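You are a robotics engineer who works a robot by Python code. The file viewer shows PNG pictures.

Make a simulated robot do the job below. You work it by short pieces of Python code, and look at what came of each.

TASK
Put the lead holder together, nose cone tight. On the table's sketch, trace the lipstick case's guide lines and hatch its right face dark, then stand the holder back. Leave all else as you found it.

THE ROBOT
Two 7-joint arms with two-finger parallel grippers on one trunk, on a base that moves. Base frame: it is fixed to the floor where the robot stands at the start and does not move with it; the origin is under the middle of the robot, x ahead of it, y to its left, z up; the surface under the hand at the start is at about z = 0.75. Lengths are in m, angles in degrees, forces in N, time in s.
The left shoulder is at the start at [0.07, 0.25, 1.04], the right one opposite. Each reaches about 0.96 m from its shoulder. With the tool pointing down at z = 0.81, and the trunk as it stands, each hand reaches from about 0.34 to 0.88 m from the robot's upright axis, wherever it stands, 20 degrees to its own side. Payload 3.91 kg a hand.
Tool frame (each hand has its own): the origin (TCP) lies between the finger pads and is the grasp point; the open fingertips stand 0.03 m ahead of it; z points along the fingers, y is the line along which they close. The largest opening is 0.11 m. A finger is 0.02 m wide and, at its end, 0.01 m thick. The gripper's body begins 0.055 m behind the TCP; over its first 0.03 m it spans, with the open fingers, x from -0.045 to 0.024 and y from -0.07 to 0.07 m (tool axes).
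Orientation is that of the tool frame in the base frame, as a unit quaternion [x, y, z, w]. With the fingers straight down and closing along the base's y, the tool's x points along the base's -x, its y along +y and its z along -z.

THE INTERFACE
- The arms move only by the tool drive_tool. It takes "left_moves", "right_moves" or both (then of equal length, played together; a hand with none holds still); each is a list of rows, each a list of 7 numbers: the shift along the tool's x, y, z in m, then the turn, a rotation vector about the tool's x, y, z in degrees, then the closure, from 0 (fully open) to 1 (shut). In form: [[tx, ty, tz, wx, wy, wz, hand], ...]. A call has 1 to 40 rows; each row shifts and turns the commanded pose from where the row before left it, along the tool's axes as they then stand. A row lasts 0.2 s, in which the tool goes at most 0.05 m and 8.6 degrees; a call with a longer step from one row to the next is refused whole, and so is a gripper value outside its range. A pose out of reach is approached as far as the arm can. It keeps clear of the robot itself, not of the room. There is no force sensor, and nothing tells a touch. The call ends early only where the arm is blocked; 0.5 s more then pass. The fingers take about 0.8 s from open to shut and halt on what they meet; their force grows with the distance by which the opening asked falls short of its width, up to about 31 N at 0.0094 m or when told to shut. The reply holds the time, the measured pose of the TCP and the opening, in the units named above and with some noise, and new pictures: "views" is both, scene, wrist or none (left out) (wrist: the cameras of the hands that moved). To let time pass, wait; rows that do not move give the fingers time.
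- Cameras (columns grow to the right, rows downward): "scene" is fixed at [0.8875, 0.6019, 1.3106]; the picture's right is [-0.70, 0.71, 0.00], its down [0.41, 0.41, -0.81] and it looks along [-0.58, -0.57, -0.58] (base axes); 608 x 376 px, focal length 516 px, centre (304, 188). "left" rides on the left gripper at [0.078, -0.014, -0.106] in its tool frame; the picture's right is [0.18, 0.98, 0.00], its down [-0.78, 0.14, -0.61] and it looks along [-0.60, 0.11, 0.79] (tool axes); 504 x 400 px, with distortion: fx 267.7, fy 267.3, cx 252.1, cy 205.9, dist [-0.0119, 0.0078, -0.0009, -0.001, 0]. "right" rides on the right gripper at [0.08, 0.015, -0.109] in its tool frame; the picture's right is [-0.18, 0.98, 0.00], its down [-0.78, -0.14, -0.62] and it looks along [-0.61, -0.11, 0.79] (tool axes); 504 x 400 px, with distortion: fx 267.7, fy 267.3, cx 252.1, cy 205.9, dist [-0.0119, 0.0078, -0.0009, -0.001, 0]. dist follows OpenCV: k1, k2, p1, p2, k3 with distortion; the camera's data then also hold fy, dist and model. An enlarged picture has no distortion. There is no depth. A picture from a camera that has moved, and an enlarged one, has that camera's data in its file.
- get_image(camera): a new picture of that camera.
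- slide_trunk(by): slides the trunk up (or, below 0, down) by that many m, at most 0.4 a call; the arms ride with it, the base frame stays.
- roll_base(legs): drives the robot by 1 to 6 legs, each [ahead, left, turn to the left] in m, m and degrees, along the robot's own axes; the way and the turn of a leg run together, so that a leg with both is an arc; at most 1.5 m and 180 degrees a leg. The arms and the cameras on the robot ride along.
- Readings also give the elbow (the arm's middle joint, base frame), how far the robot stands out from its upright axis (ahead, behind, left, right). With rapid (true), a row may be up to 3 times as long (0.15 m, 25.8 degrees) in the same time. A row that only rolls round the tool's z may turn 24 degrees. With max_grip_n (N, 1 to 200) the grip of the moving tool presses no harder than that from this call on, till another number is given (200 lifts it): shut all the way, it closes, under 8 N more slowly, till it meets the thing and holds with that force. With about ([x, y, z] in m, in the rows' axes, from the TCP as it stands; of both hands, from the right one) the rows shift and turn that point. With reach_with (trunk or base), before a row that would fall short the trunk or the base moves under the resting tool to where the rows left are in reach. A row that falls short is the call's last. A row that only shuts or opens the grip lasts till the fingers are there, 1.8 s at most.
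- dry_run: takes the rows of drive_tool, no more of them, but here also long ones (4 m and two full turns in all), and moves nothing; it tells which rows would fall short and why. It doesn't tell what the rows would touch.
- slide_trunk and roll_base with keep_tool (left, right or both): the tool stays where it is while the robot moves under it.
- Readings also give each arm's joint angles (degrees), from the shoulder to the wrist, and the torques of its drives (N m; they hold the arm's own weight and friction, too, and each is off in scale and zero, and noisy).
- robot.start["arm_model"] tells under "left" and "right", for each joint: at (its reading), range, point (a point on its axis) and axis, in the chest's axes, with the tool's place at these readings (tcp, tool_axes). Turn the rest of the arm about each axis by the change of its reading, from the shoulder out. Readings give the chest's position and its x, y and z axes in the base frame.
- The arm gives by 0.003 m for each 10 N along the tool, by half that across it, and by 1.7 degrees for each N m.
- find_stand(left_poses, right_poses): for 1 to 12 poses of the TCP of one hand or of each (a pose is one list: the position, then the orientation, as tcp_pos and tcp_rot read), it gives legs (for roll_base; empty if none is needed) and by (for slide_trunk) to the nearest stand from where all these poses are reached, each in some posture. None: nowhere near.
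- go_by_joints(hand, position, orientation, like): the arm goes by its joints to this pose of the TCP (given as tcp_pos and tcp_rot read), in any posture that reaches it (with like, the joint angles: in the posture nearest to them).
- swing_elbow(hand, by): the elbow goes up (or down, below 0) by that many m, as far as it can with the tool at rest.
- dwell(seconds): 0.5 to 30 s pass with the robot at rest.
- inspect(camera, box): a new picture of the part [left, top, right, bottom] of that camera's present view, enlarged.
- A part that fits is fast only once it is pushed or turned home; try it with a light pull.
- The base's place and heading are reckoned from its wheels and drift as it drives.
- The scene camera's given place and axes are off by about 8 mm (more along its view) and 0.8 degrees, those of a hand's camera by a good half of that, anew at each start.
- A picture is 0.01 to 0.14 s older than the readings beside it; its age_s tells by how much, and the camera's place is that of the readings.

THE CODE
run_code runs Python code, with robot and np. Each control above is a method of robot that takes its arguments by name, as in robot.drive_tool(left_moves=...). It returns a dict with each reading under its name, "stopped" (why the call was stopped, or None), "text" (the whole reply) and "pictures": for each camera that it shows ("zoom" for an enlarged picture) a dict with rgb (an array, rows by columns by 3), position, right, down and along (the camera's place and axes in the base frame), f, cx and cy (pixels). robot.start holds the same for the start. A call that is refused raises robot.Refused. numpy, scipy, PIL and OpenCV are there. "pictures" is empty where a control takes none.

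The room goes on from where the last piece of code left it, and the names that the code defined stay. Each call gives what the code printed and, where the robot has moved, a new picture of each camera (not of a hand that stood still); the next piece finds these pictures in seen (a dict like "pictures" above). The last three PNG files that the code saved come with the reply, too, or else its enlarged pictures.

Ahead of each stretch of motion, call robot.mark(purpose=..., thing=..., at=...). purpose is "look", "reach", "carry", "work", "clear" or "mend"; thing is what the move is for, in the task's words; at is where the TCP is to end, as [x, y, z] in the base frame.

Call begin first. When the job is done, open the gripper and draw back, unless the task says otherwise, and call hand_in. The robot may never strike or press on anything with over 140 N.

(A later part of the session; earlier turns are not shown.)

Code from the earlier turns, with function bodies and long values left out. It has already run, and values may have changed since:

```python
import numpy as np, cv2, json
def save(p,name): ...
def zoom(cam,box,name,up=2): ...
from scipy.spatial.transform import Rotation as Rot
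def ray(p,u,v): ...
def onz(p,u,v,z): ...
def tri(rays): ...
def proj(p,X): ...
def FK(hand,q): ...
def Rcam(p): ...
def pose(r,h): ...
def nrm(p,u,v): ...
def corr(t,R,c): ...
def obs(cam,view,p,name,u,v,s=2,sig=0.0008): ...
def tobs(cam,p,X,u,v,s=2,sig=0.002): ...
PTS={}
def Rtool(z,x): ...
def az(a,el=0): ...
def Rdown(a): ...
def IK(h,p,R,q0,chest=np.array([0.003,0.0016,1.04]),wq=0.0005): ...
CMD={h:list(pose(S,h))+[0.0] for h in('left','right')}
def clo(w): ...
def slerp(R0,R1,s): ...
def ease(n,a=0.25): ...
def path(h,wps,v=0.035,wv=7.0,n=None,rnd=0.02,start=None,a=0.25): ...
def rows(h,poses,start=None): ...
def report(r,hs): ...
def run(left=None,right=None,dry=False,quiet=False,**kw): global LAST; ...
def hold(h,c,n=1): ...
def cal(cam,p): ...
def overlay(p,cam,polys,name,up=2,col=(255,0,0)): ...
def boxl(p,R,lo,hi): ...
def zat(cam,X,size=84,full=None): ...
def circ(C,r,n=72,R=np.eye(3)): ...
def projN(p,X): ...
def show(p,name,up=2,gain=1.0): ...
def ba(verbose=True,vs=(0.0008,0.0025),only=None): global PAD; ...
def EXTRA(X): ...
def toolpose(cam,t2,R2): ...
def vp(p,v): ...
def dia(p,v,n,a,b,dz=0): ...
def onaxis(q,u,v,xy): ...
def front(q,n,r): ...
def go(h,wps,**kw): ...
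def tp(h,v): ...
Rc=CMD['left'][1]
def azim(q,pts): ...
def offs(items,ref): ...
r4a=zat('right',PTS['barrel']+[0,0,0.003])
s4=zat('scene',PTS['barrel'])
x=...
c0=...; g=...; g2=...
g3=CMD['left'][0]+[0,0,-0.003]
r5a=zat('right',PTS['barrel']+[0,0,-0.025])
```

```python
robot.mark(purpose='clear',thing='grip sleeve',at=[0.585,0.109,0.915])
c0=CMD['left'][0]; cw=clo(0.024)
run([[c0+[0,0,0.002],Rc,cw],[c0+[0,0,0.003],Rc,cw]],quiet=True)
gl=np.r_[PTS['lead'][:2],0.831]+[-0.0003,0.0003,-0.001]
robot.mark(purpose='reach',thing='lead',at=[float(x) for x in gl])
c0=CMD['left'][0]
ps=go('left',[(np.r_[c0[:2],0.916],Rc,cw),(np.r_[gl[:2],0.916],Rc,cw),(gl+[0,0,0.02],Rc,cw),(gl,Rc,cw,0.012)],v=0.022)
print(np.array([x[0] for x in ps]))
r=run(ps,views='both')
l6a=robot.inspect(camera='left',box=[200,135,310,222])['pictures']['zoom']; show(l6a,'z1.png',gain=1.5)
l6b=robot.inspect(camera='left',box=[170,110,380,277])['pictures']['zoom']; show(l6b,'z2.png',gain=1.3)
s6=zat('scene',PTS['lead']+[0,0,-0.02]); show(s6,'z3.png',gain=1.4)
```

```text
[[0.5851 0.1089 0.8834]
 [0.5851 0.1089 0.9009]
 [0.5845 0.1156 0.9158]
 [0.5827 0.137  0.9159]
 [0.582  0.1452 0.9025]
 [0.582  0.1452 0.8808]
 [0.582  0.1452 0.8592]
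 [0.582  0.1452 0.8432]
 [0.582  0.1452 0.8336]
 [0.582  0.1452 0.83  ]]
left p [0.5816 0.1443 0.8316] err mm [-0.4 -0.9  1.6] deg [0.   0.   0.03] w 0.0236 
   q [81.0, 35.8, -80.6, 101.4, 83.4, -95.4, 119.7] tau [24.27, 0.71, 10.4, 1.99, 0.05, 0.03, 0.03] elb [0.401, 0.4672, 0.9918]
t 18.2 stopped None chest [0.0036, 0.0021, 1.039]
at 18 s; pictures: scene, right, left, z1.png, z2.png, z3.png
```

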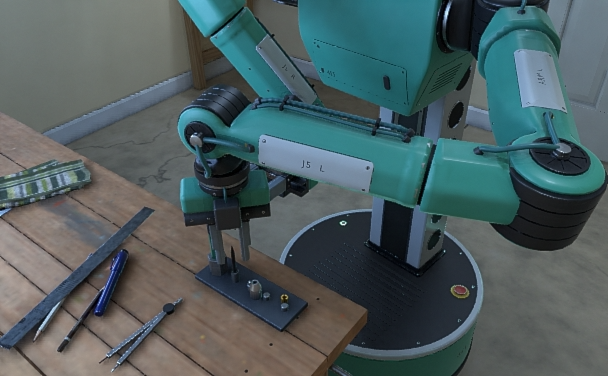

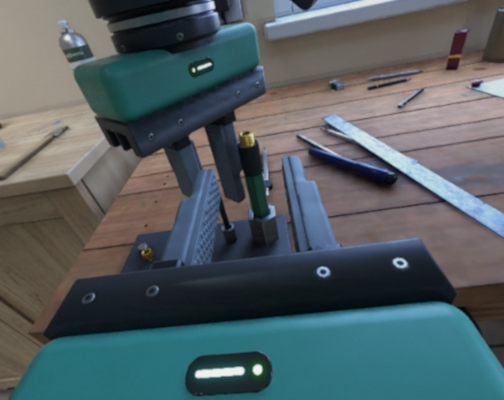

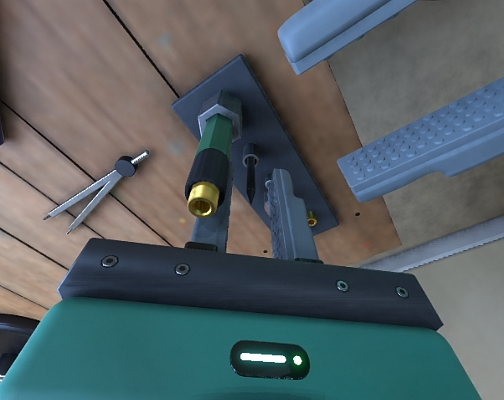

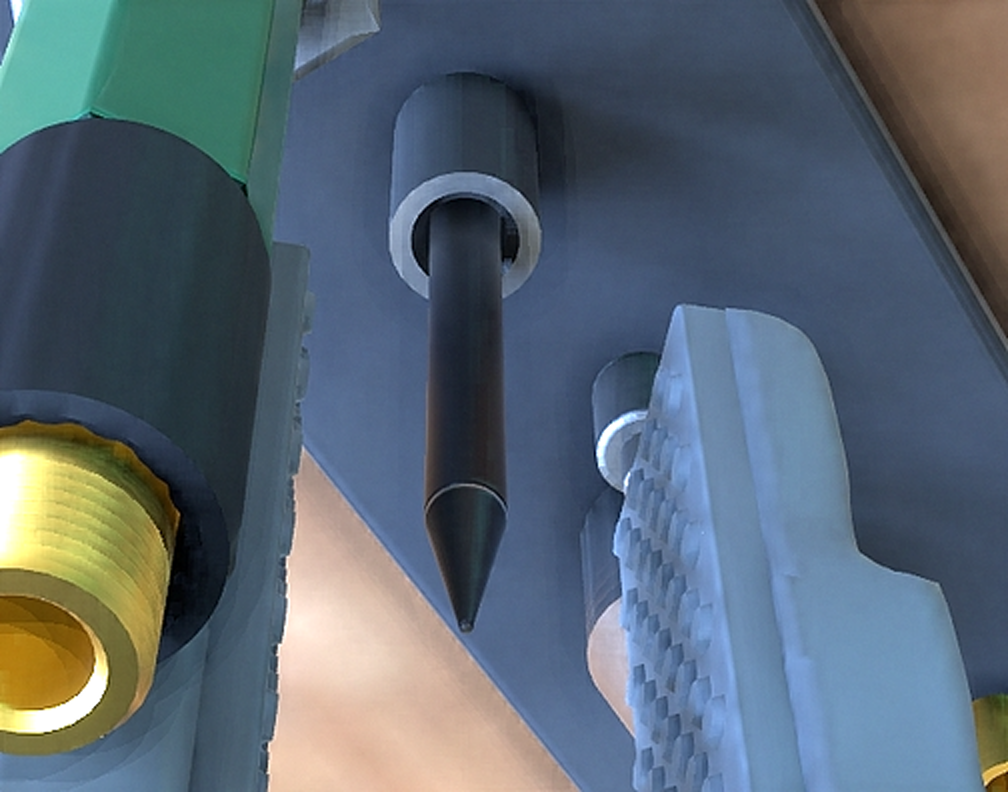

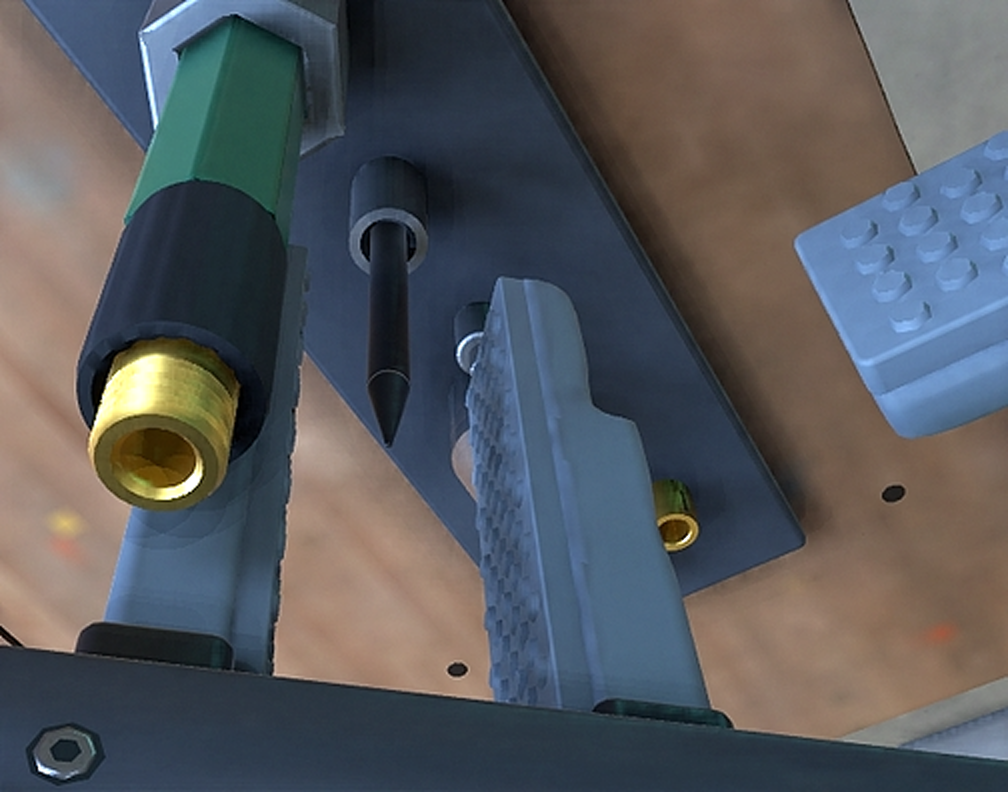

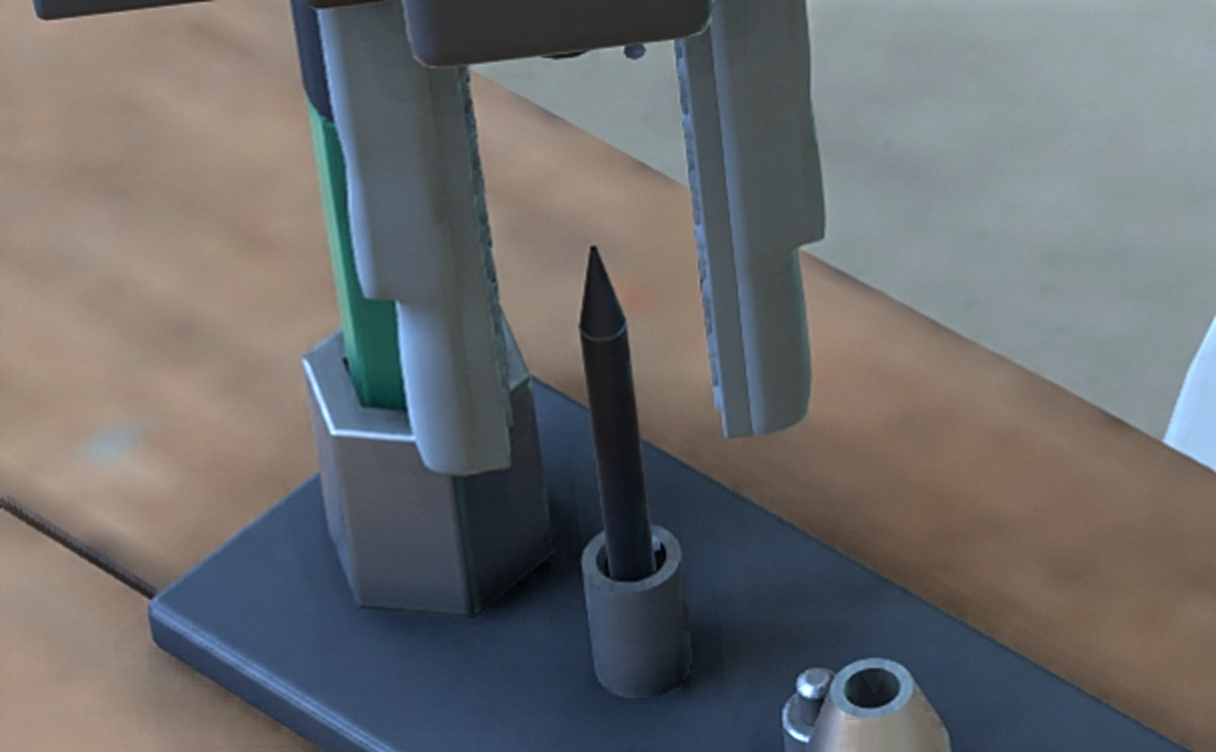

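```python
obs('left','l6',l6a,'lsock',465,237); obs('left','l6',l6a,'lead',466,627)
for n,a in dict(collet=(678,531),nail1=(893,493),nail3=(457,669),h307=(140,31),h127=(343,133)).items(): obs('left','l6',l6b,n,*a,sig=0.0015)
obs('scene','s',s6,'lead',594,248)
w=0.012; tobs('left',l6a,[.01,-w,.03],309,247);tobs('left',l6a,[.01,w,.03],678,304)
ba(only=['barrel','lead','lsock'])
p,R=tp('left','l6'); print(p,(p-CMD['left'][0])*1000,np.degrees(Rot.from_matrix(R@CMD['left'][1].T).as_rotvec()),'lead',1000*R.T@(PTS['lead']-p),'sock',1000*R.T@(PTS['lsock']-p))
print('barrel top now',onz(vp(l6b,'l6'),157/2,461/2,PTS['barrel'][2]))
```

```text
left [0.17 0.08 0.36] [ -0.35  -3.14 -14.94] sd [0.16 0.14 0.12] [0.44 0.55 0.73]
right [-0.18  0.23 -0.14] [ 0.04 -4.01 -5.89] sd [0.2  0.16 0.13] [0.51 0.68 0.74]
scene [ 0.04 -0.51  0.38] [-2.58  1.26 -2.48] sd [0.4  0.32 0.22] [4.19 5.13 3.4 ]
pad [0.0149 0.9684 0.0497]
barrel [0.5869 0.1101 0.867 ] [0.58 0.5  0.82]
lead [0.5825 0.1449 0.8263] [0.51 0.5  0.85]
lsock [0.5823 0.1447 0.7763] [0.52 0.54 0.97]
worst [('left', 'tool', [-0.17, 0.7]), ('l6', 'collet', [-0.65, 0.14]), ('s', 'h307', [-0.14, -0.58]), ('left', 'tool', [-0.33, -0.4]), ('left', 'tool', [0.5, -0.02]), ('right', 'tool', [-0.26, -0.41]), ('right', 'tool', [-0.09, -0.47]), ('left', 'tool', [-0.43, -0.16])]
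views {'l0': ([-0.04, -0.01, -0.02], [-0.05, -0.2, 0.13]), 'l1': ([-0.02, -0.05, 0.02], [0.56, -0.31, 1.04]), 'l2': ([-0.01, 0.03, 0.05], [-0.05, 1.37, -0.56]), 'l3': ([0.0, 0.03, -0.02], [-0.09, -0.21, -0.09]), 'l6': ([0.04, 0.03, 0.03], [-0.52, -0.19, -0.41]), 'r0': ([0.05, -0.04, -0.01], [-0.07, 0.37, 0.03]), 'r1': ([-0.04, -0.0, -0.07], [0.21, -0.51, -0.01])}
[0.5818 0.1444 0.8308] [-0.2059 -0.7878  0.8293] [ 0.0815 -0.0536 -0.0553] lead [-0.8357 -0.2211  4.5556] sock [-0.4903 -0.2186 54.5405]
barrel top now [0.5869 0.1103 0.867 ]
at 18 s; pictures: none, as the robot has not moved
```

```python
cl=clo(0.002)
r=run(hold('left',cl,1),max_grip_n=12)
if 0.003<r['left_gripper_width']<0.007:
    HL=R.T@(PTS['lsock']+[0,0,-0.0177]-p); print(HL)
    goal=PTS['barrel']+[0,0,0.009]-R@HL+np.array([0.0,0.0008,-0.001])
    robot.mark(purpose='carry',thing='lead into the barrel',at=[float(goal[0]),float(goal[1]),0.907])
    c0=CMD['left'][0]
    ps=go('left',[(c0+[0,0,0.025],Rc,cl,0.012),(np.r_[c0[:2],goal[2]+0.01],Rc,cl),(goal+[0,0,0.01],Rc,cl),(goal,Rc,cl,0.01)],v=0.025)
    print(np.array([x[0] for x in ps]))
    r=run(ps,views='both')
    l7a=zat('left',PTS['barrel']+[0,0,0.0]); show(l7a,'z1.png',gain=1.4)
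    r7a=zat('right',PTS['barrel']+[0,0,0.01]); show(r7a,'z2.png',gain=1.2)
    s7=zat('scene',PTS['barrel']+[0,0,0.02]); show(s7,'z3.png',gain=1.4)
```

```text
left p [0.5808 0.1437 0.8306] err mm [-1.2 -1.5  0.6] deg [ 0.15 -0.05  0.03] w 0.0048 
   q [81.0, 35.7, -80.6, 101.5, 83.3, -95.5, 119.9] tau [23.57, -0.69, 10.75, 1.32, 0.14, 0.1, -0.12] elb [0.404, 0.4667, 0.9896]
t 20.1 stopped None chest [0.0036, 0.0021, 1.039]
[-0.0005 -0.0002  0.0722]
[[0.582  0.1452 0.8332]
 [0.582  0.1452 0.8418]
 [0.582  0.1452 0.8534]
 [0.582  0.1452 0.8745]
 [0.582  0.1452 0.8982]
 [0.582  0.1452 0.9218]
 [0.582  0.1451 0.9455]
 [0.5835 0.1333 0.9573]
 [0.5861 0.1126 0.9563]
 [0.5864 0.1106 0.9499]
 [0.5864 0.1106 0.9473]]
left p [0.5857 0.1109 0.9477] err mm [-0.7  0.3  0.4] deg [ 0.15 -0.05  0.03] w 0.0048 
   q [93.5, 30.4, -79.5, 97.0, 94.2, -101.8, 122.4] tau [25.07, -0.5, 10.68, -0.32, 0.09, 0.05, -0.03] elb [0.4244, 0.4344, 1.0591]
t 22.6 stopped None chest [0.0047, 0.002, 1.0376]
at 23 s; pictures: scene, right, left, z1.png, z2.png, z3.png
```

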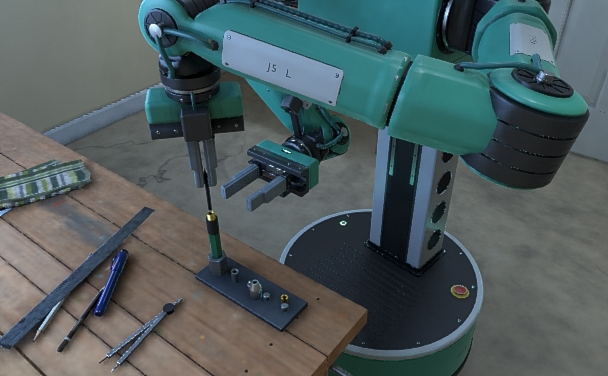

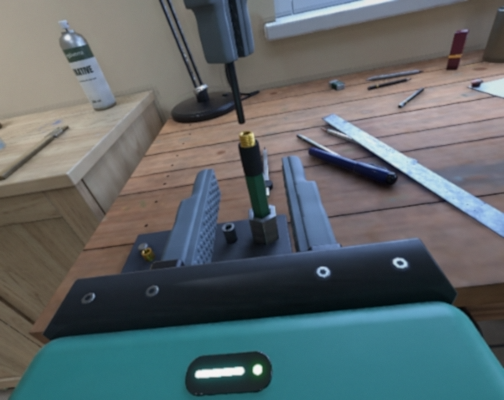

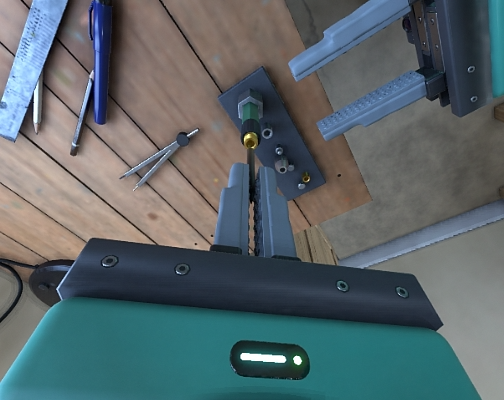

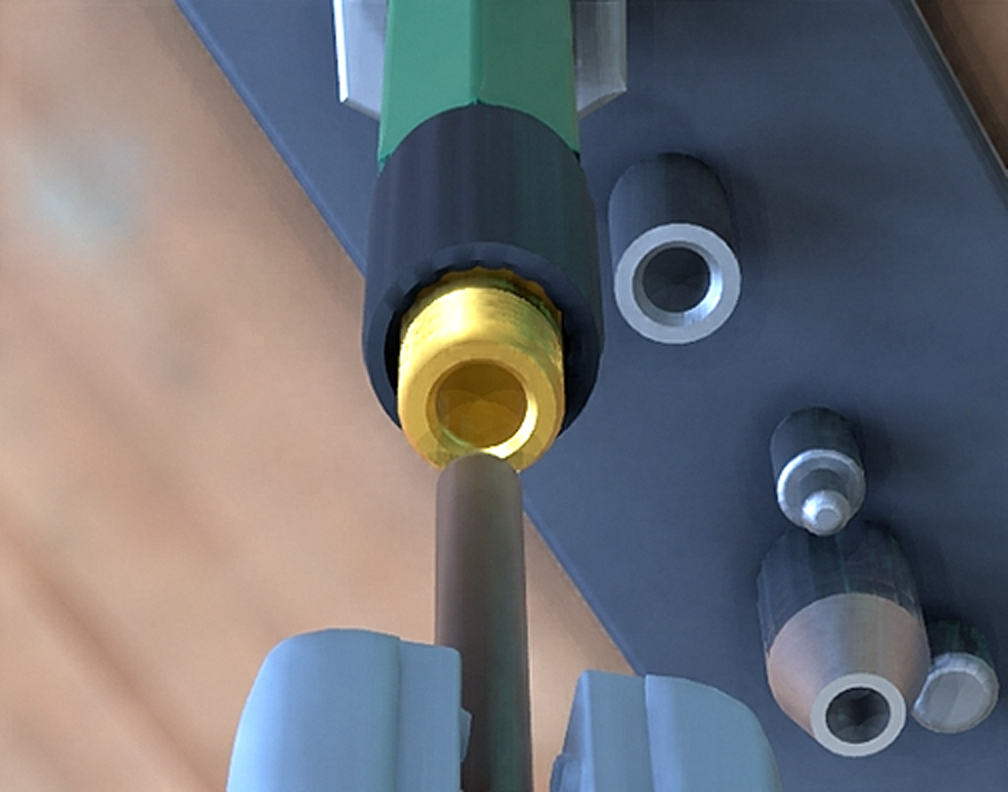

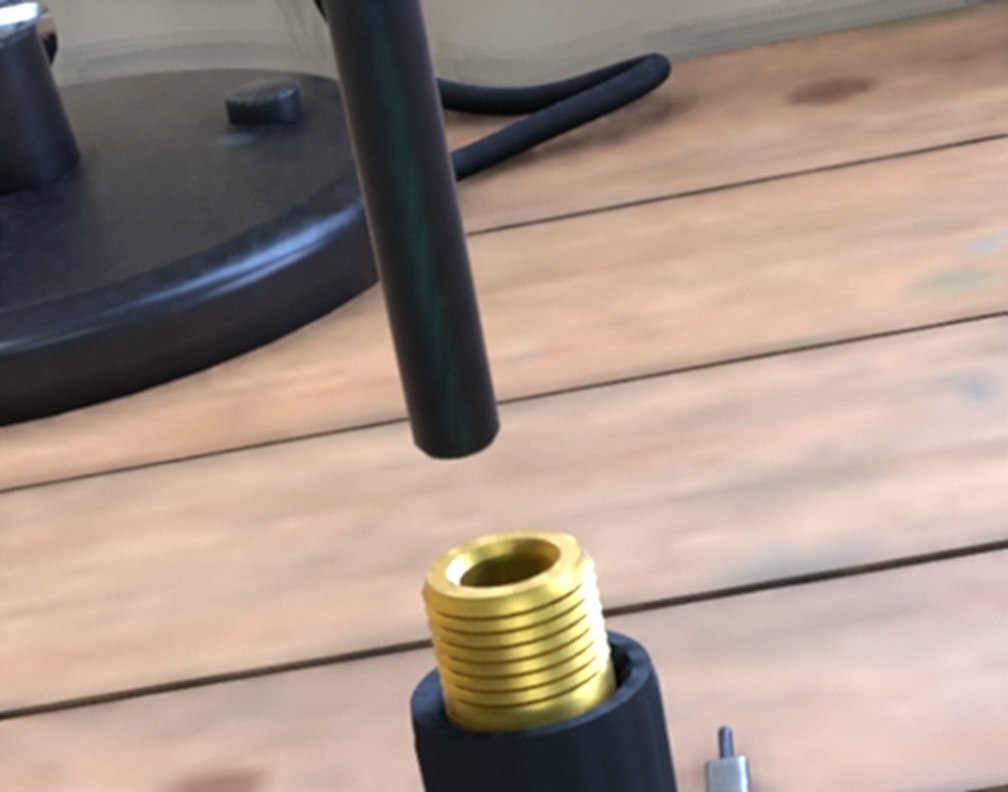

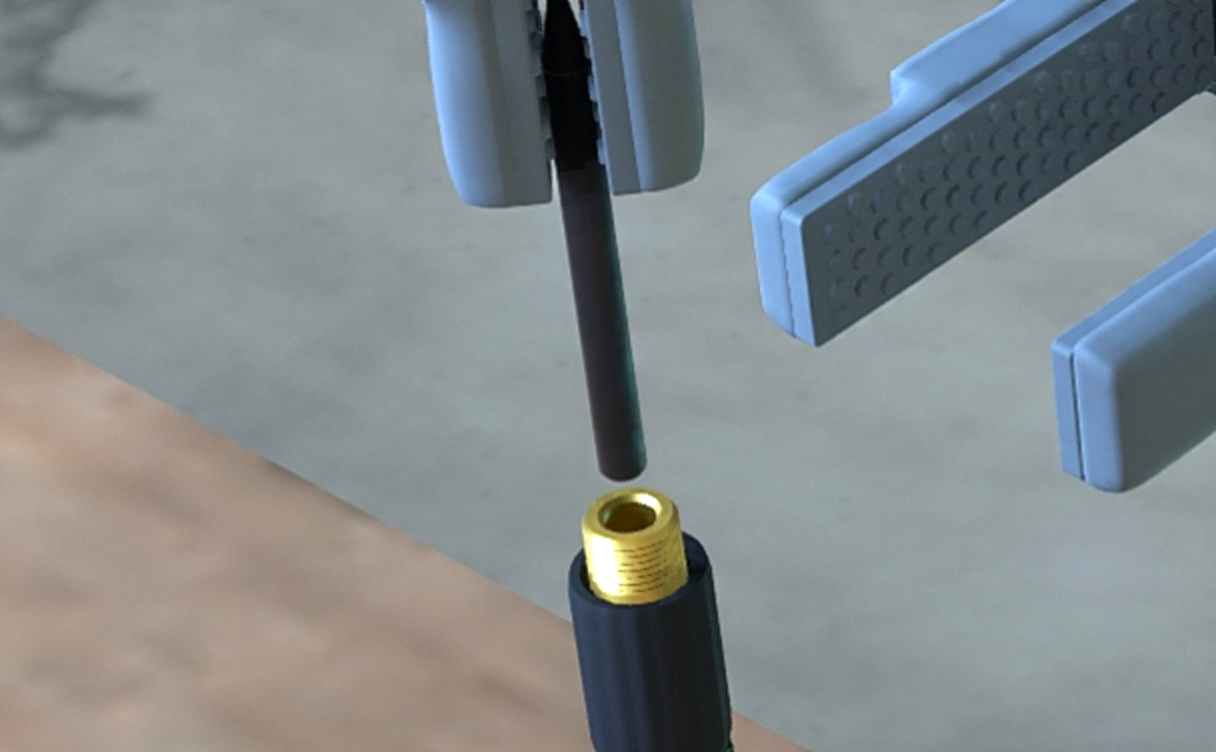

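```python
for n,a in dict(barrel=(481,410),lsock=(677,283),pin=(826,513),cone=(858,714),pegB=(955,695),h127=(626,90)).items(): obs('left','l7',l7a,n,*a,sig=0.001)
ba(verbose=False)
it=[(vp(r7a,'r1'),[(411,425),(497,410)],[(424,600),(596,570)]),(vp(s7,'s'),[(598,455),(646,452)],[(583,530),(680,520)]),(vp(l7a,'l7'),[(437,490),(523,495)],[(398,400),(564,400)])]
x=offs(it,PTS['barrel'])
x2=offs([(it[0][0],[(330,10),(421,10)],it[0][2]),(it[1][0],[(561,220),(613,215)],it[1][2])],PTS['barrel'])
print('lead foot z',onaxis(it[0][0],456,440,PTS['barrel'][:2]+x),onaxis(it[0][0],510,565,PTS['barrel'][:2]),onaxis(it[1][0],622,463,PTS['barrel'][:2]+x),onaxis(it[1][0],631,515,PTS['barrel'][:2]))
p,R=tp('left','l7'); print(p,(p-CMD['left'][0])*1000,np.degrees(Rot.from_matrix(R@CMD['left'][1].T).as_rotvec()),1000*(p+R@HL-PTS['barrel']))
```

```text
dir [-0.2119  0.9773] off mm 1.4 dias 5.4 11.2
 dir [ 0.8503 -0.5263] off mm -0.1 dias 5.4 11.1
 dir [-0.9072  0.4207] off mm -0.09 dias 5.5 11.1
offset mm [0.8579 1.6113]
 dir [-0.2119  0.9773] off mm 1.19 dias 5.1 11.2
 dir [ 0.8503 -0.5263] off mm -0.05 dias 5.7 11.1
offset mm [0.7956 1.3853]
lead foot z 0.8750265774769644 0.8667951984045504 0.8758460321017522 0.8668455744388728
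[0.5868 0.1103 0.9484] [ 0.4082 -0.256   1.1215] [ 0.1578 -0.1356 -0.0756] [0.1708 0.5095 9.2097]
at 23 s; pictures: none, as the robot has not moved
```

```python
c0=CMD['left'][0]; g=c0+[-0.0008,-0.0015,-0.007]
r=run(go('left',[(g,Rc,cl)],n=3))
r8a=zat('right',PTS['barrel']+[0,0,0.01]); show(r8a,'z2.png',gain=1.2)
s8=zat('scene',PTS['barrel']+[0,0,0.02]); show(s8,'z3.png',gain=1.4)
```

```text
left p [0.5859 0.1101 0.9411] err mm [0.3 1.  0.8] deg [ 0.15 -0.05  0.03] w 0.0048 
   q [92.9, 30.4, -79.8, 97.3, 93.6, -101.3, 122.5] tau [24.65, -0.58, 10.88, -0.66, 0.05, 0.17, 0.03] elb [0.4236, 0.4358, 1.0571]
t 23.7 stopped None chest [0.0046, 0.0019, 1.0376]
at 24 s; pictures: scene, right, left, z2.png, z3.png
```

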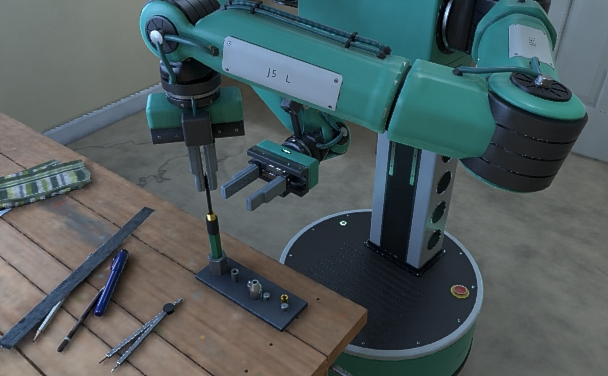

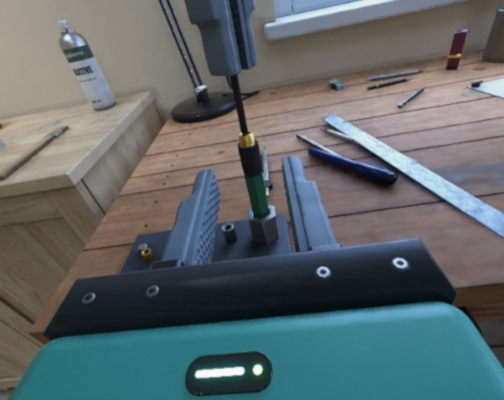

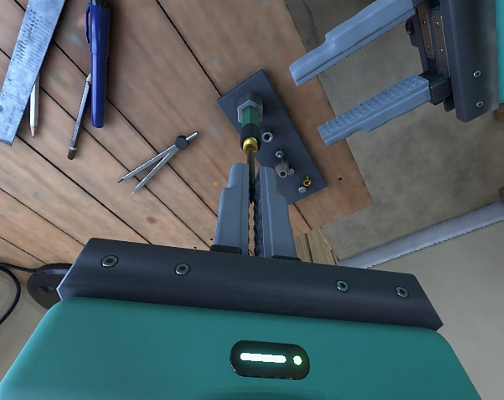

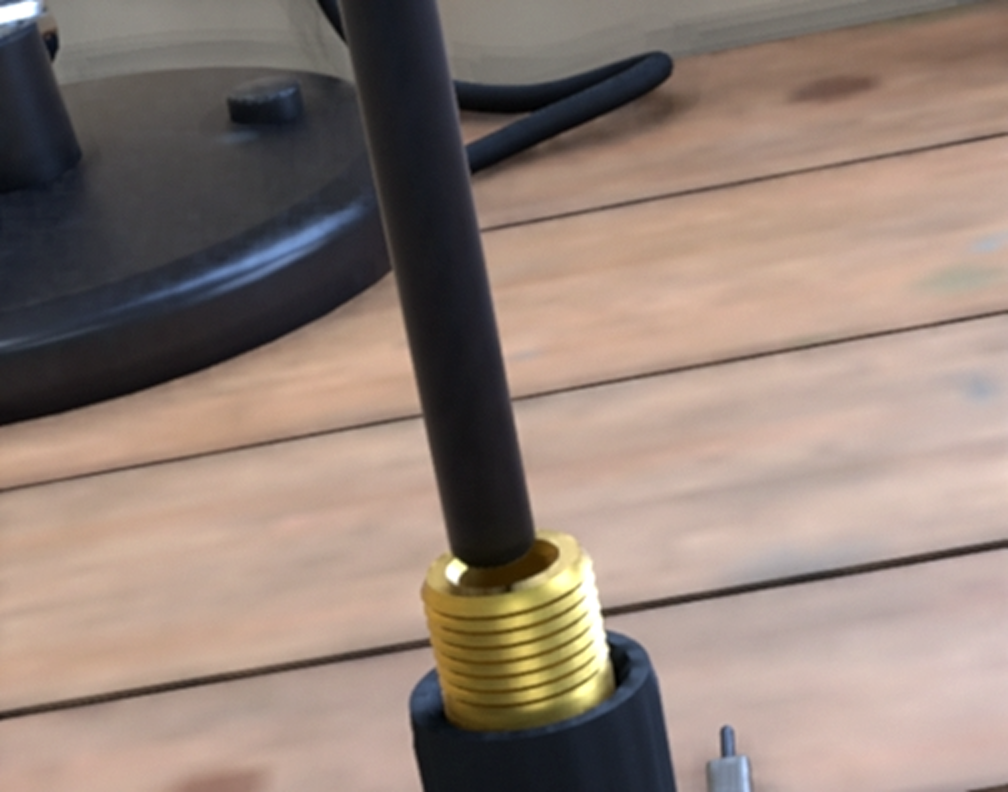

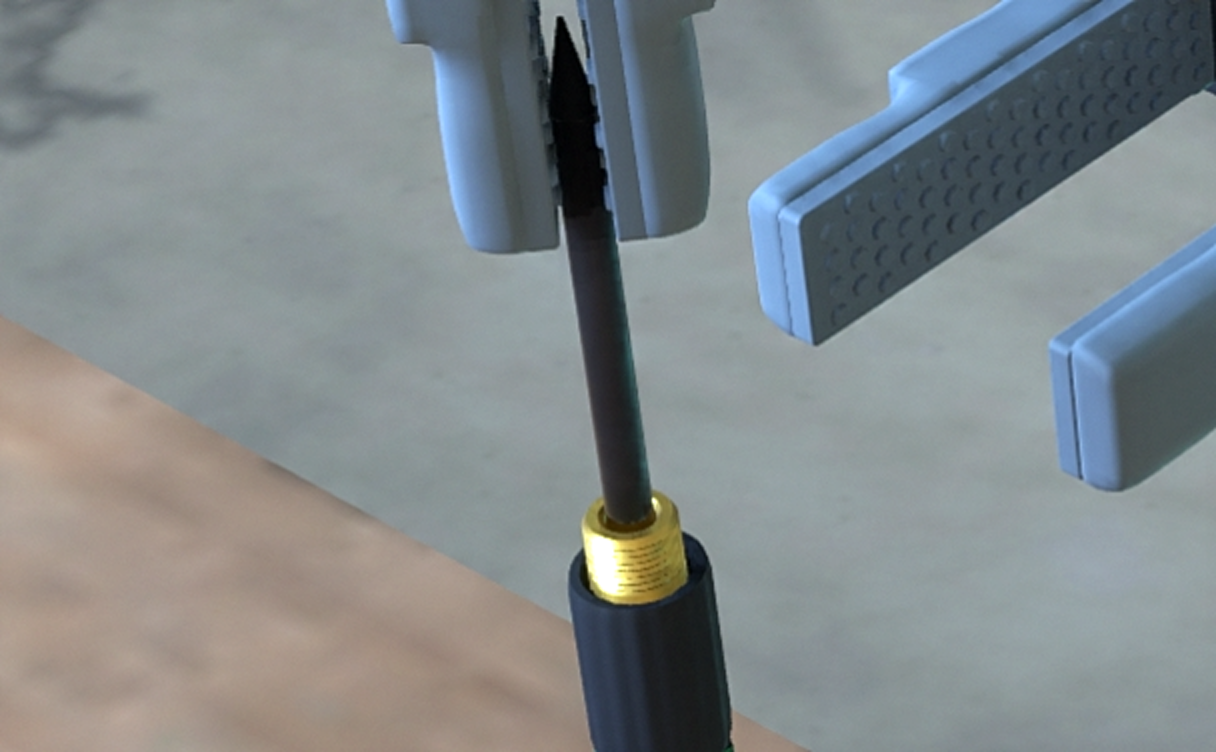

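```python
x=offs([(vp(r8a,'r1'),[(447,535),(533,520)],[(423,600),(596,570)]),(vp(s8,'s'),[(603,495),(651,490)],[(583,530),(680,520)])],PTS['barrel'])
if np.linalg.norm(x)<0.0014:
    c0=CMD['left'][0]; g=c0+[-x[0],-x[1],-0.0005]; g2=g+[0,0,-0.025]
    ps=[[g,Rc,cl],[g+[0,0,-0.001],Rc,cl],[g+[0,0,-0.003],Rc,cl]]+[[g+[0,0,-z],Rc,cl] for z in (0.006,0.011,0.016,0.021,0.024,0.025)]
    r=run(ps)
    r8a=zat('right',PTS['barrel']+[0,0,0.01]); show(r8a,'z2.png',gain=1.2)
    s8=zat('scene',PTS['barrel']+[0,0,0.02]); show(s8,'z3.png',gain=1.4)
```

```text
dir [-0.2136  0.9769] off mm 0.5 dias 5.5 11.2
 dir [ 0.8503 -0.5263] off mm -0.02 dias 5.5 11.1
offset mm [0.3373 0.5871]
left p [0.5852 0.1077 0.9163] err mm [-0.  -0.8  1.5] deg [ 0.15 -0.05  0.03] w 0.0048 
   q [91.4, 30.7, -81.6, 98.1, 92.1, -98.8, 122.7] tau [23.88, 0.18, 10.17, -0.13, 0.02, 0.19, 0.02] elb [0.4229, 0.4381, 1.0518]
t 25.8 stopped None chest [0.0034, 0.0015, 1.0393]
at 26 s; pictures: scene, right, left, z2.png, z3.png
```

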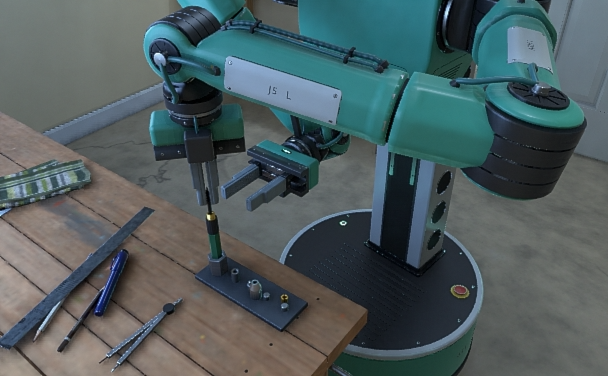

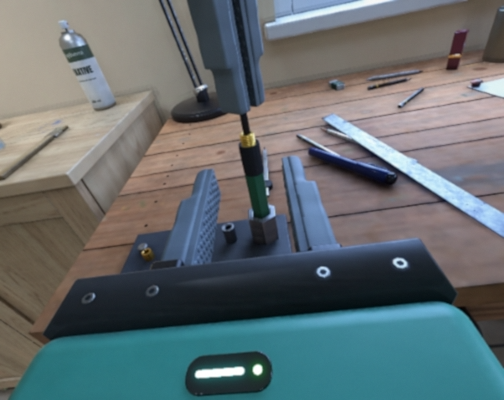

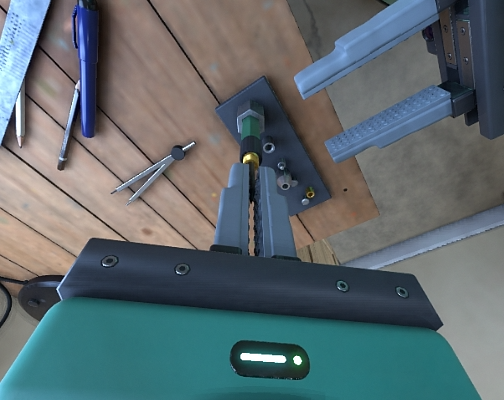

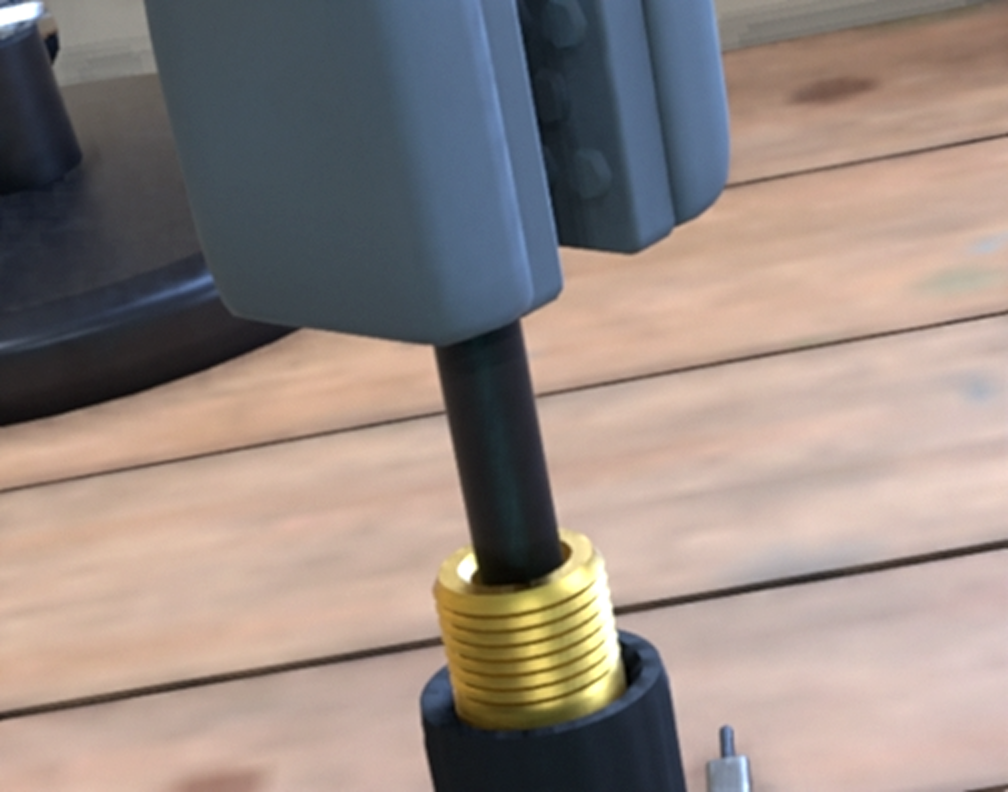

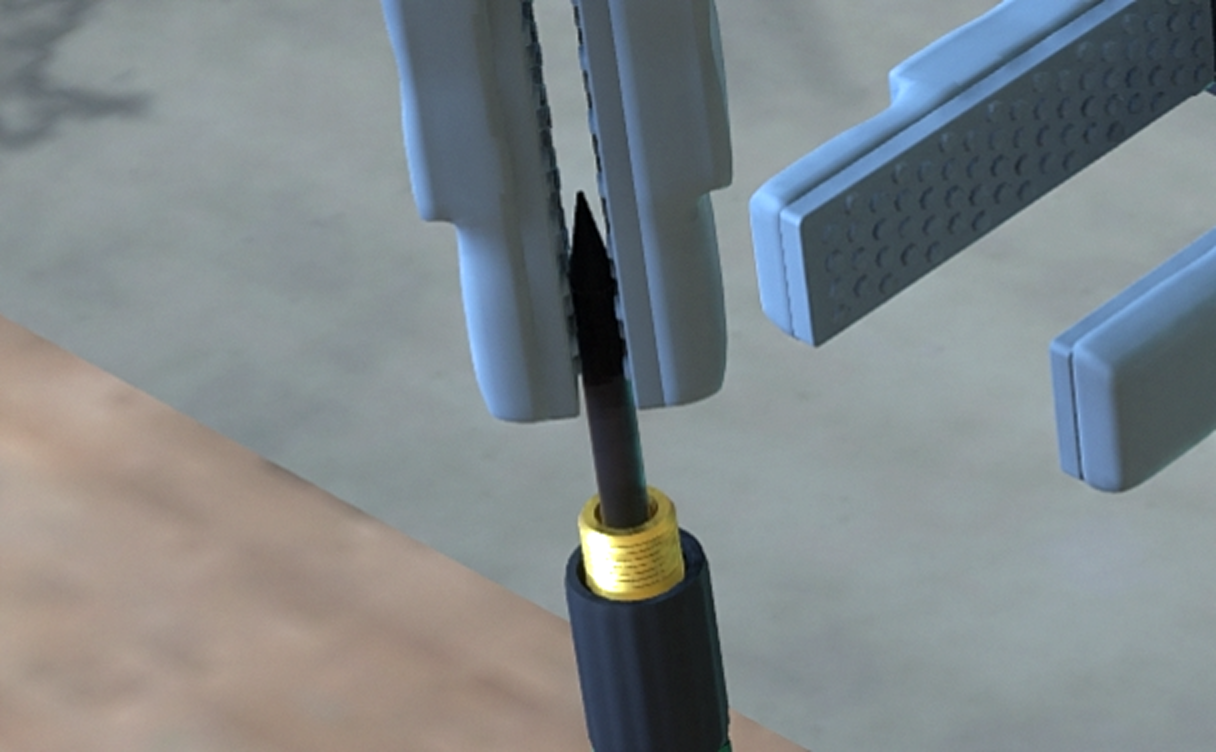

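```python
c0=CMD['left'][0]
r=run([[c0+[0,0.0003,-0.002],Rc,cl],[c0+[0,0.0005,-0.004],Rc,cl],[c0+[0,0.0005,-0.005],Rc,cl]])
s8=zat('scene',PTS['barrel']+[0,0,0.02]); show(s8,'z1.png',gain=1.4)
robot.mark(purpose='clear',thing='lead',at=[0.585,0.109,0.95])
cw=clo(0.017)
r=run(hold('left',cw,1))
s9=zat('scene',PTS['barrel']+[0,0,0.02]); show(s9,'z3.png',gain=1.4)
```

```text
left p [0.5862 0.1085 0.9127] err mm [ 1.  -0.5  2.9] deg [ 0.15 -0.05  0.03] w 0.0048 
   q [91.0, 30.7, -81.8, 98.1, 91.8, -98.6, 122.6] tau [22.48, -0.68, 9.55, -0.16, 0.09, 0.11, 0.01] elb [0.4231, 0.4376, 1.0507]
t 26.8 stopped None chest [0.0032, 0.0015, 1.0393]
left p [0.5866 0.1083 0.9113] err mm [ 1.4 -0.7  1.5] deg [0.   0.   0.18] w 0.0166 
   q [90.9, 30.8, -81.8, 98.1, 91.7, -98.5, 122.6] tau [24.52, 0.02, 10.32, 0.52, 0.12, 0.03, 0.01] elb [0.4243, 0.4392, 1.0485]
t 27.4 stopped None chest [0.0035, 0.0016, 1.0392]
at 27 s; pictures: scene, right, left, z1.png, z3.png
```

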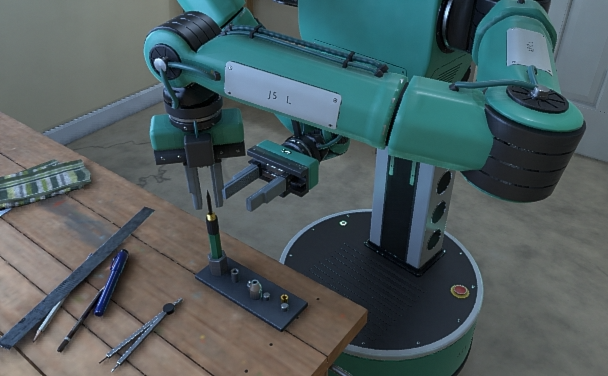

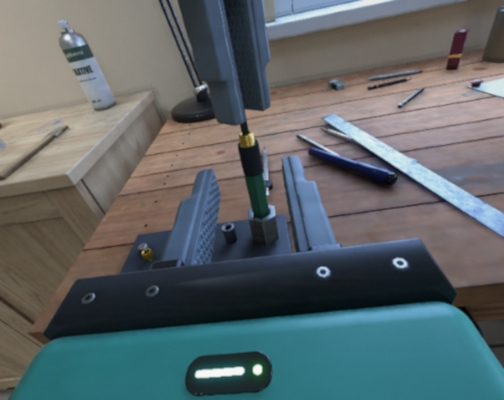

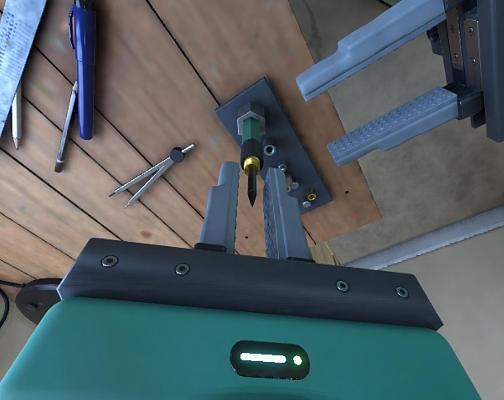

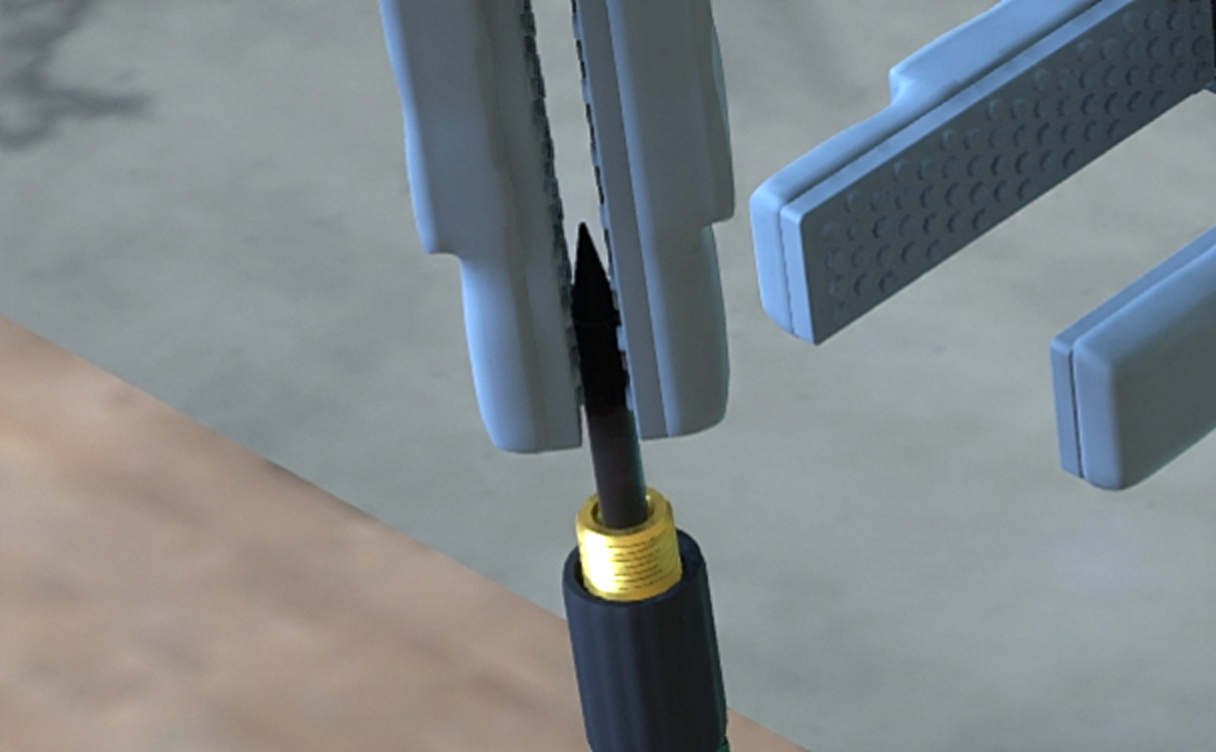

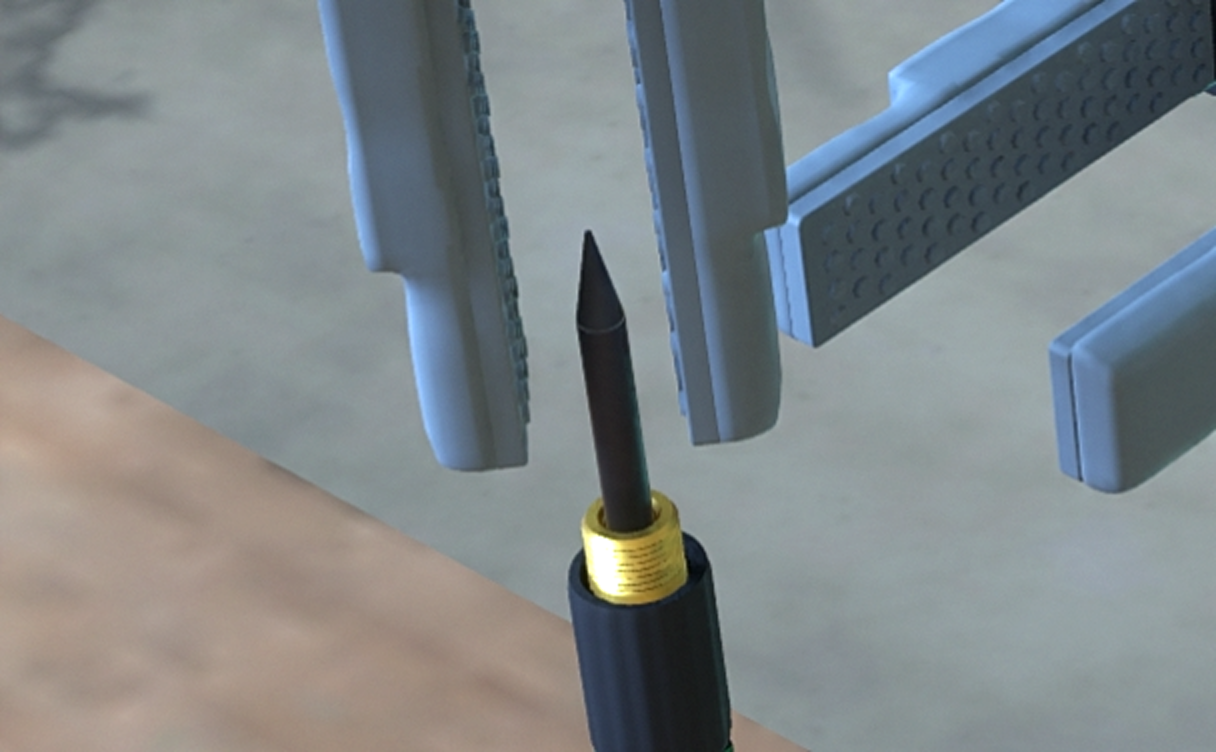

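```python
robot.mark(purpose='work',thing='press the lead home',at=[0.585,0.109,0.908])
c0=CMD['left'][0]+[-0.0005,0.0004,0]
r=run([[c0,Rc,cl],[c0,Rc,cl],[c0,Rc,cl],[c0+[0,0,-0.002],Rc,cl],[c0+[0,0,-0.004],Rc,cl],[c0+[0,0,-0.005],Rc,cl]])
s10=zat('scene',PTS['barrel']+[0,0,0.02]); show(s10,'z3.png',gain=1.4)
```

```text
left p [0.5863 0.1088 0.9107] err mm [ 1.6 -0.6  5.9] deg [-0.15  0.05  0.03] w 0.0047 
   q [90.7, 30.9, -81.7, 98.1, 91.7, -98.3, 122.4] tau [19.27, -1.1, 6.99, -0.52, 0.09, 0.08, -0.08] elb [0.4232, 0.4361, 1.0477]
t 29.5 stopped None chest [0.0026, 0.0019, 1.0397]
at 30 s; pictures: scene, right, left, z3.png
```

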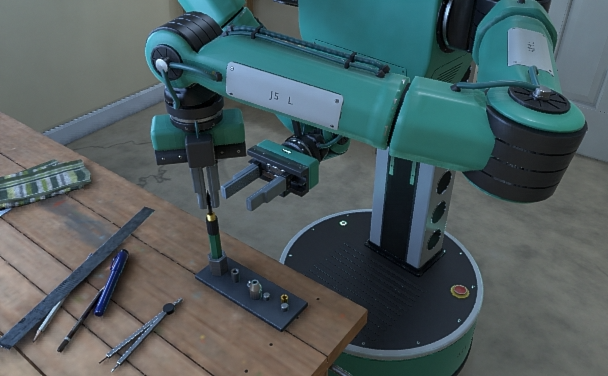

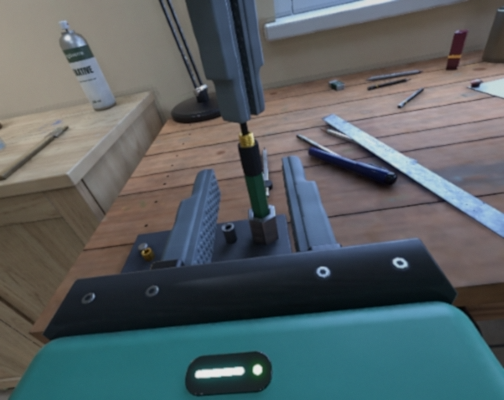

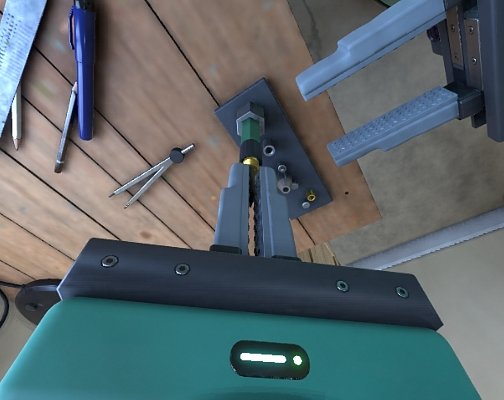

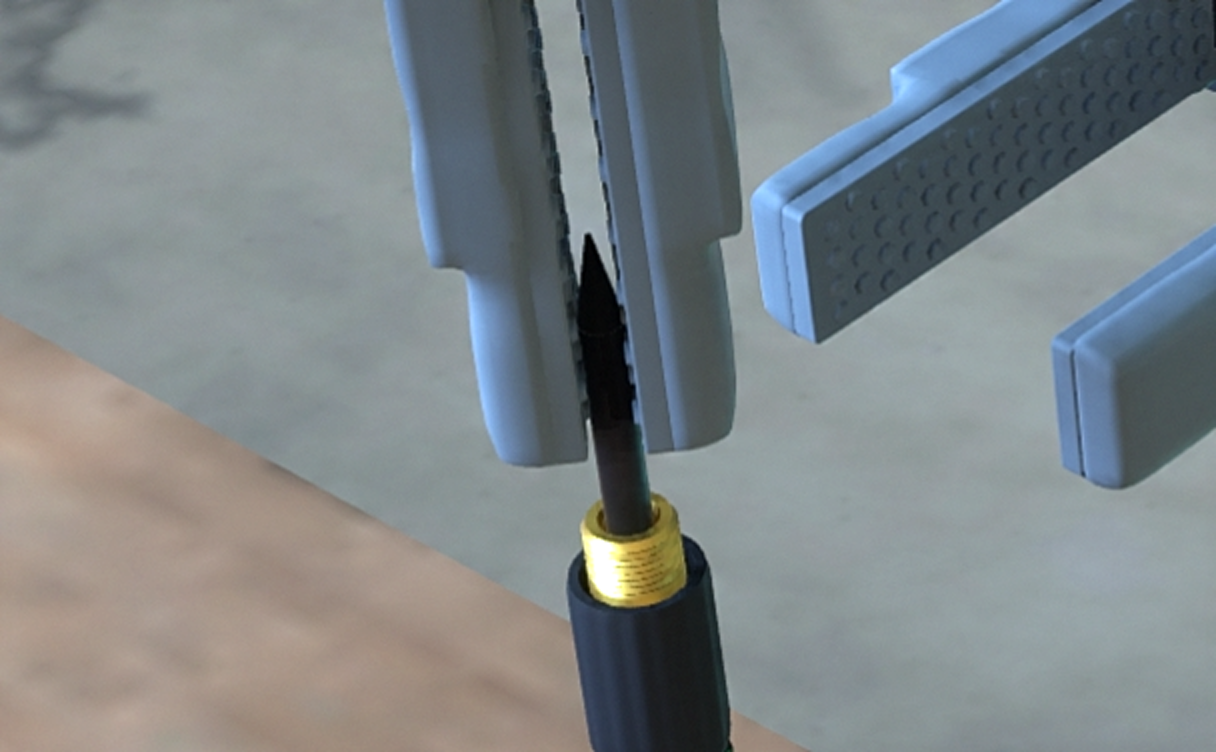

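```python
robot.mark(purpose='clear',thing='lead',at=[0.585,0.109,0.95])
c0=CMD['left'][0]
run([[c0+[0,0,0.004],Rc,cl],[c0+[0,0,0.006],Rc,cw],[c0+[0,0,0.007],Rc,cw]],quiet=True)
R2=Rdown(220)
gc=np.r_[PTS['collet'][:2],0.803]+0.002*az(220)+[-0.0003,0.0008,-0.001]
robot.mark(purpose='reach',thing='collet',at=[float(gc[0]),float(gc[1]),0.79])
c0=CMD['left'][0]
ps=go('left',[(np.r_[c0[:2],0.955],Rc,cw),(np.array([0.579,0.15,0.955]),Rc,cw),(gc+[0,0,0.04],R2,cw),(gc,R2,cw,0.016)],v=0.028)
print(np.array([x[0] for x in ps]))
r=run(ps,views='both')
l11a=robot.inspect(camera='left',box=[190,115,320,218])['pictures']['zoom']; show(l11a,'z1.png',gain=1.5)
l11b=robot.inspect(camera='left',box=[100,20,380,242])['pictures']['zoom']; show(l11b,'z2.png',gain=1.3)
s11=zat('scene',PTS['collet']+[0,0,0.0]); show(s11,'z3.png',gain=1.4)
```

```text
[[0.5847 0.1094 0.9183]
 [0.5847 0.1094 0.9365]
 [0.5837 0.1167 0.9546]
 [0.5799 0.1433 0.9546]
 [0.5761 0.1615 0.938 ]
 [0.5722 0.1767 0.9155]
 [0.5684 0.1919 0.8931]
 [0.5646 0.2072 0.8707]
 [0.5607 0.2222 0.8483]
 [0.5596 0.2266 0.8307]
 [0.5596 0.2266 0.8161]
 [0.5596 0.2266 0.8057]
 [0.5596 0.2266 0.802 ]]
left p [0.559  0.2269 0.8021] err mm [-0.6  0.3  0.1] deg [ 0.15 -0.07  0.13] w 0.017 
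   q [82.5, 47.9, -86.0, 107.6, 84.5, -90.1, 99.6] tau [21.21, 1.05, 10.16, 1.58, 0.07, 0.07, -0.01] elb [0.3522, 0.5334, 0.997]
t 33.3 stopped None chest [0.0048, 0.0011, 1.0317]
at 33 s; pictures: scene, right, left, z1.png, z2.png, z3.png
```

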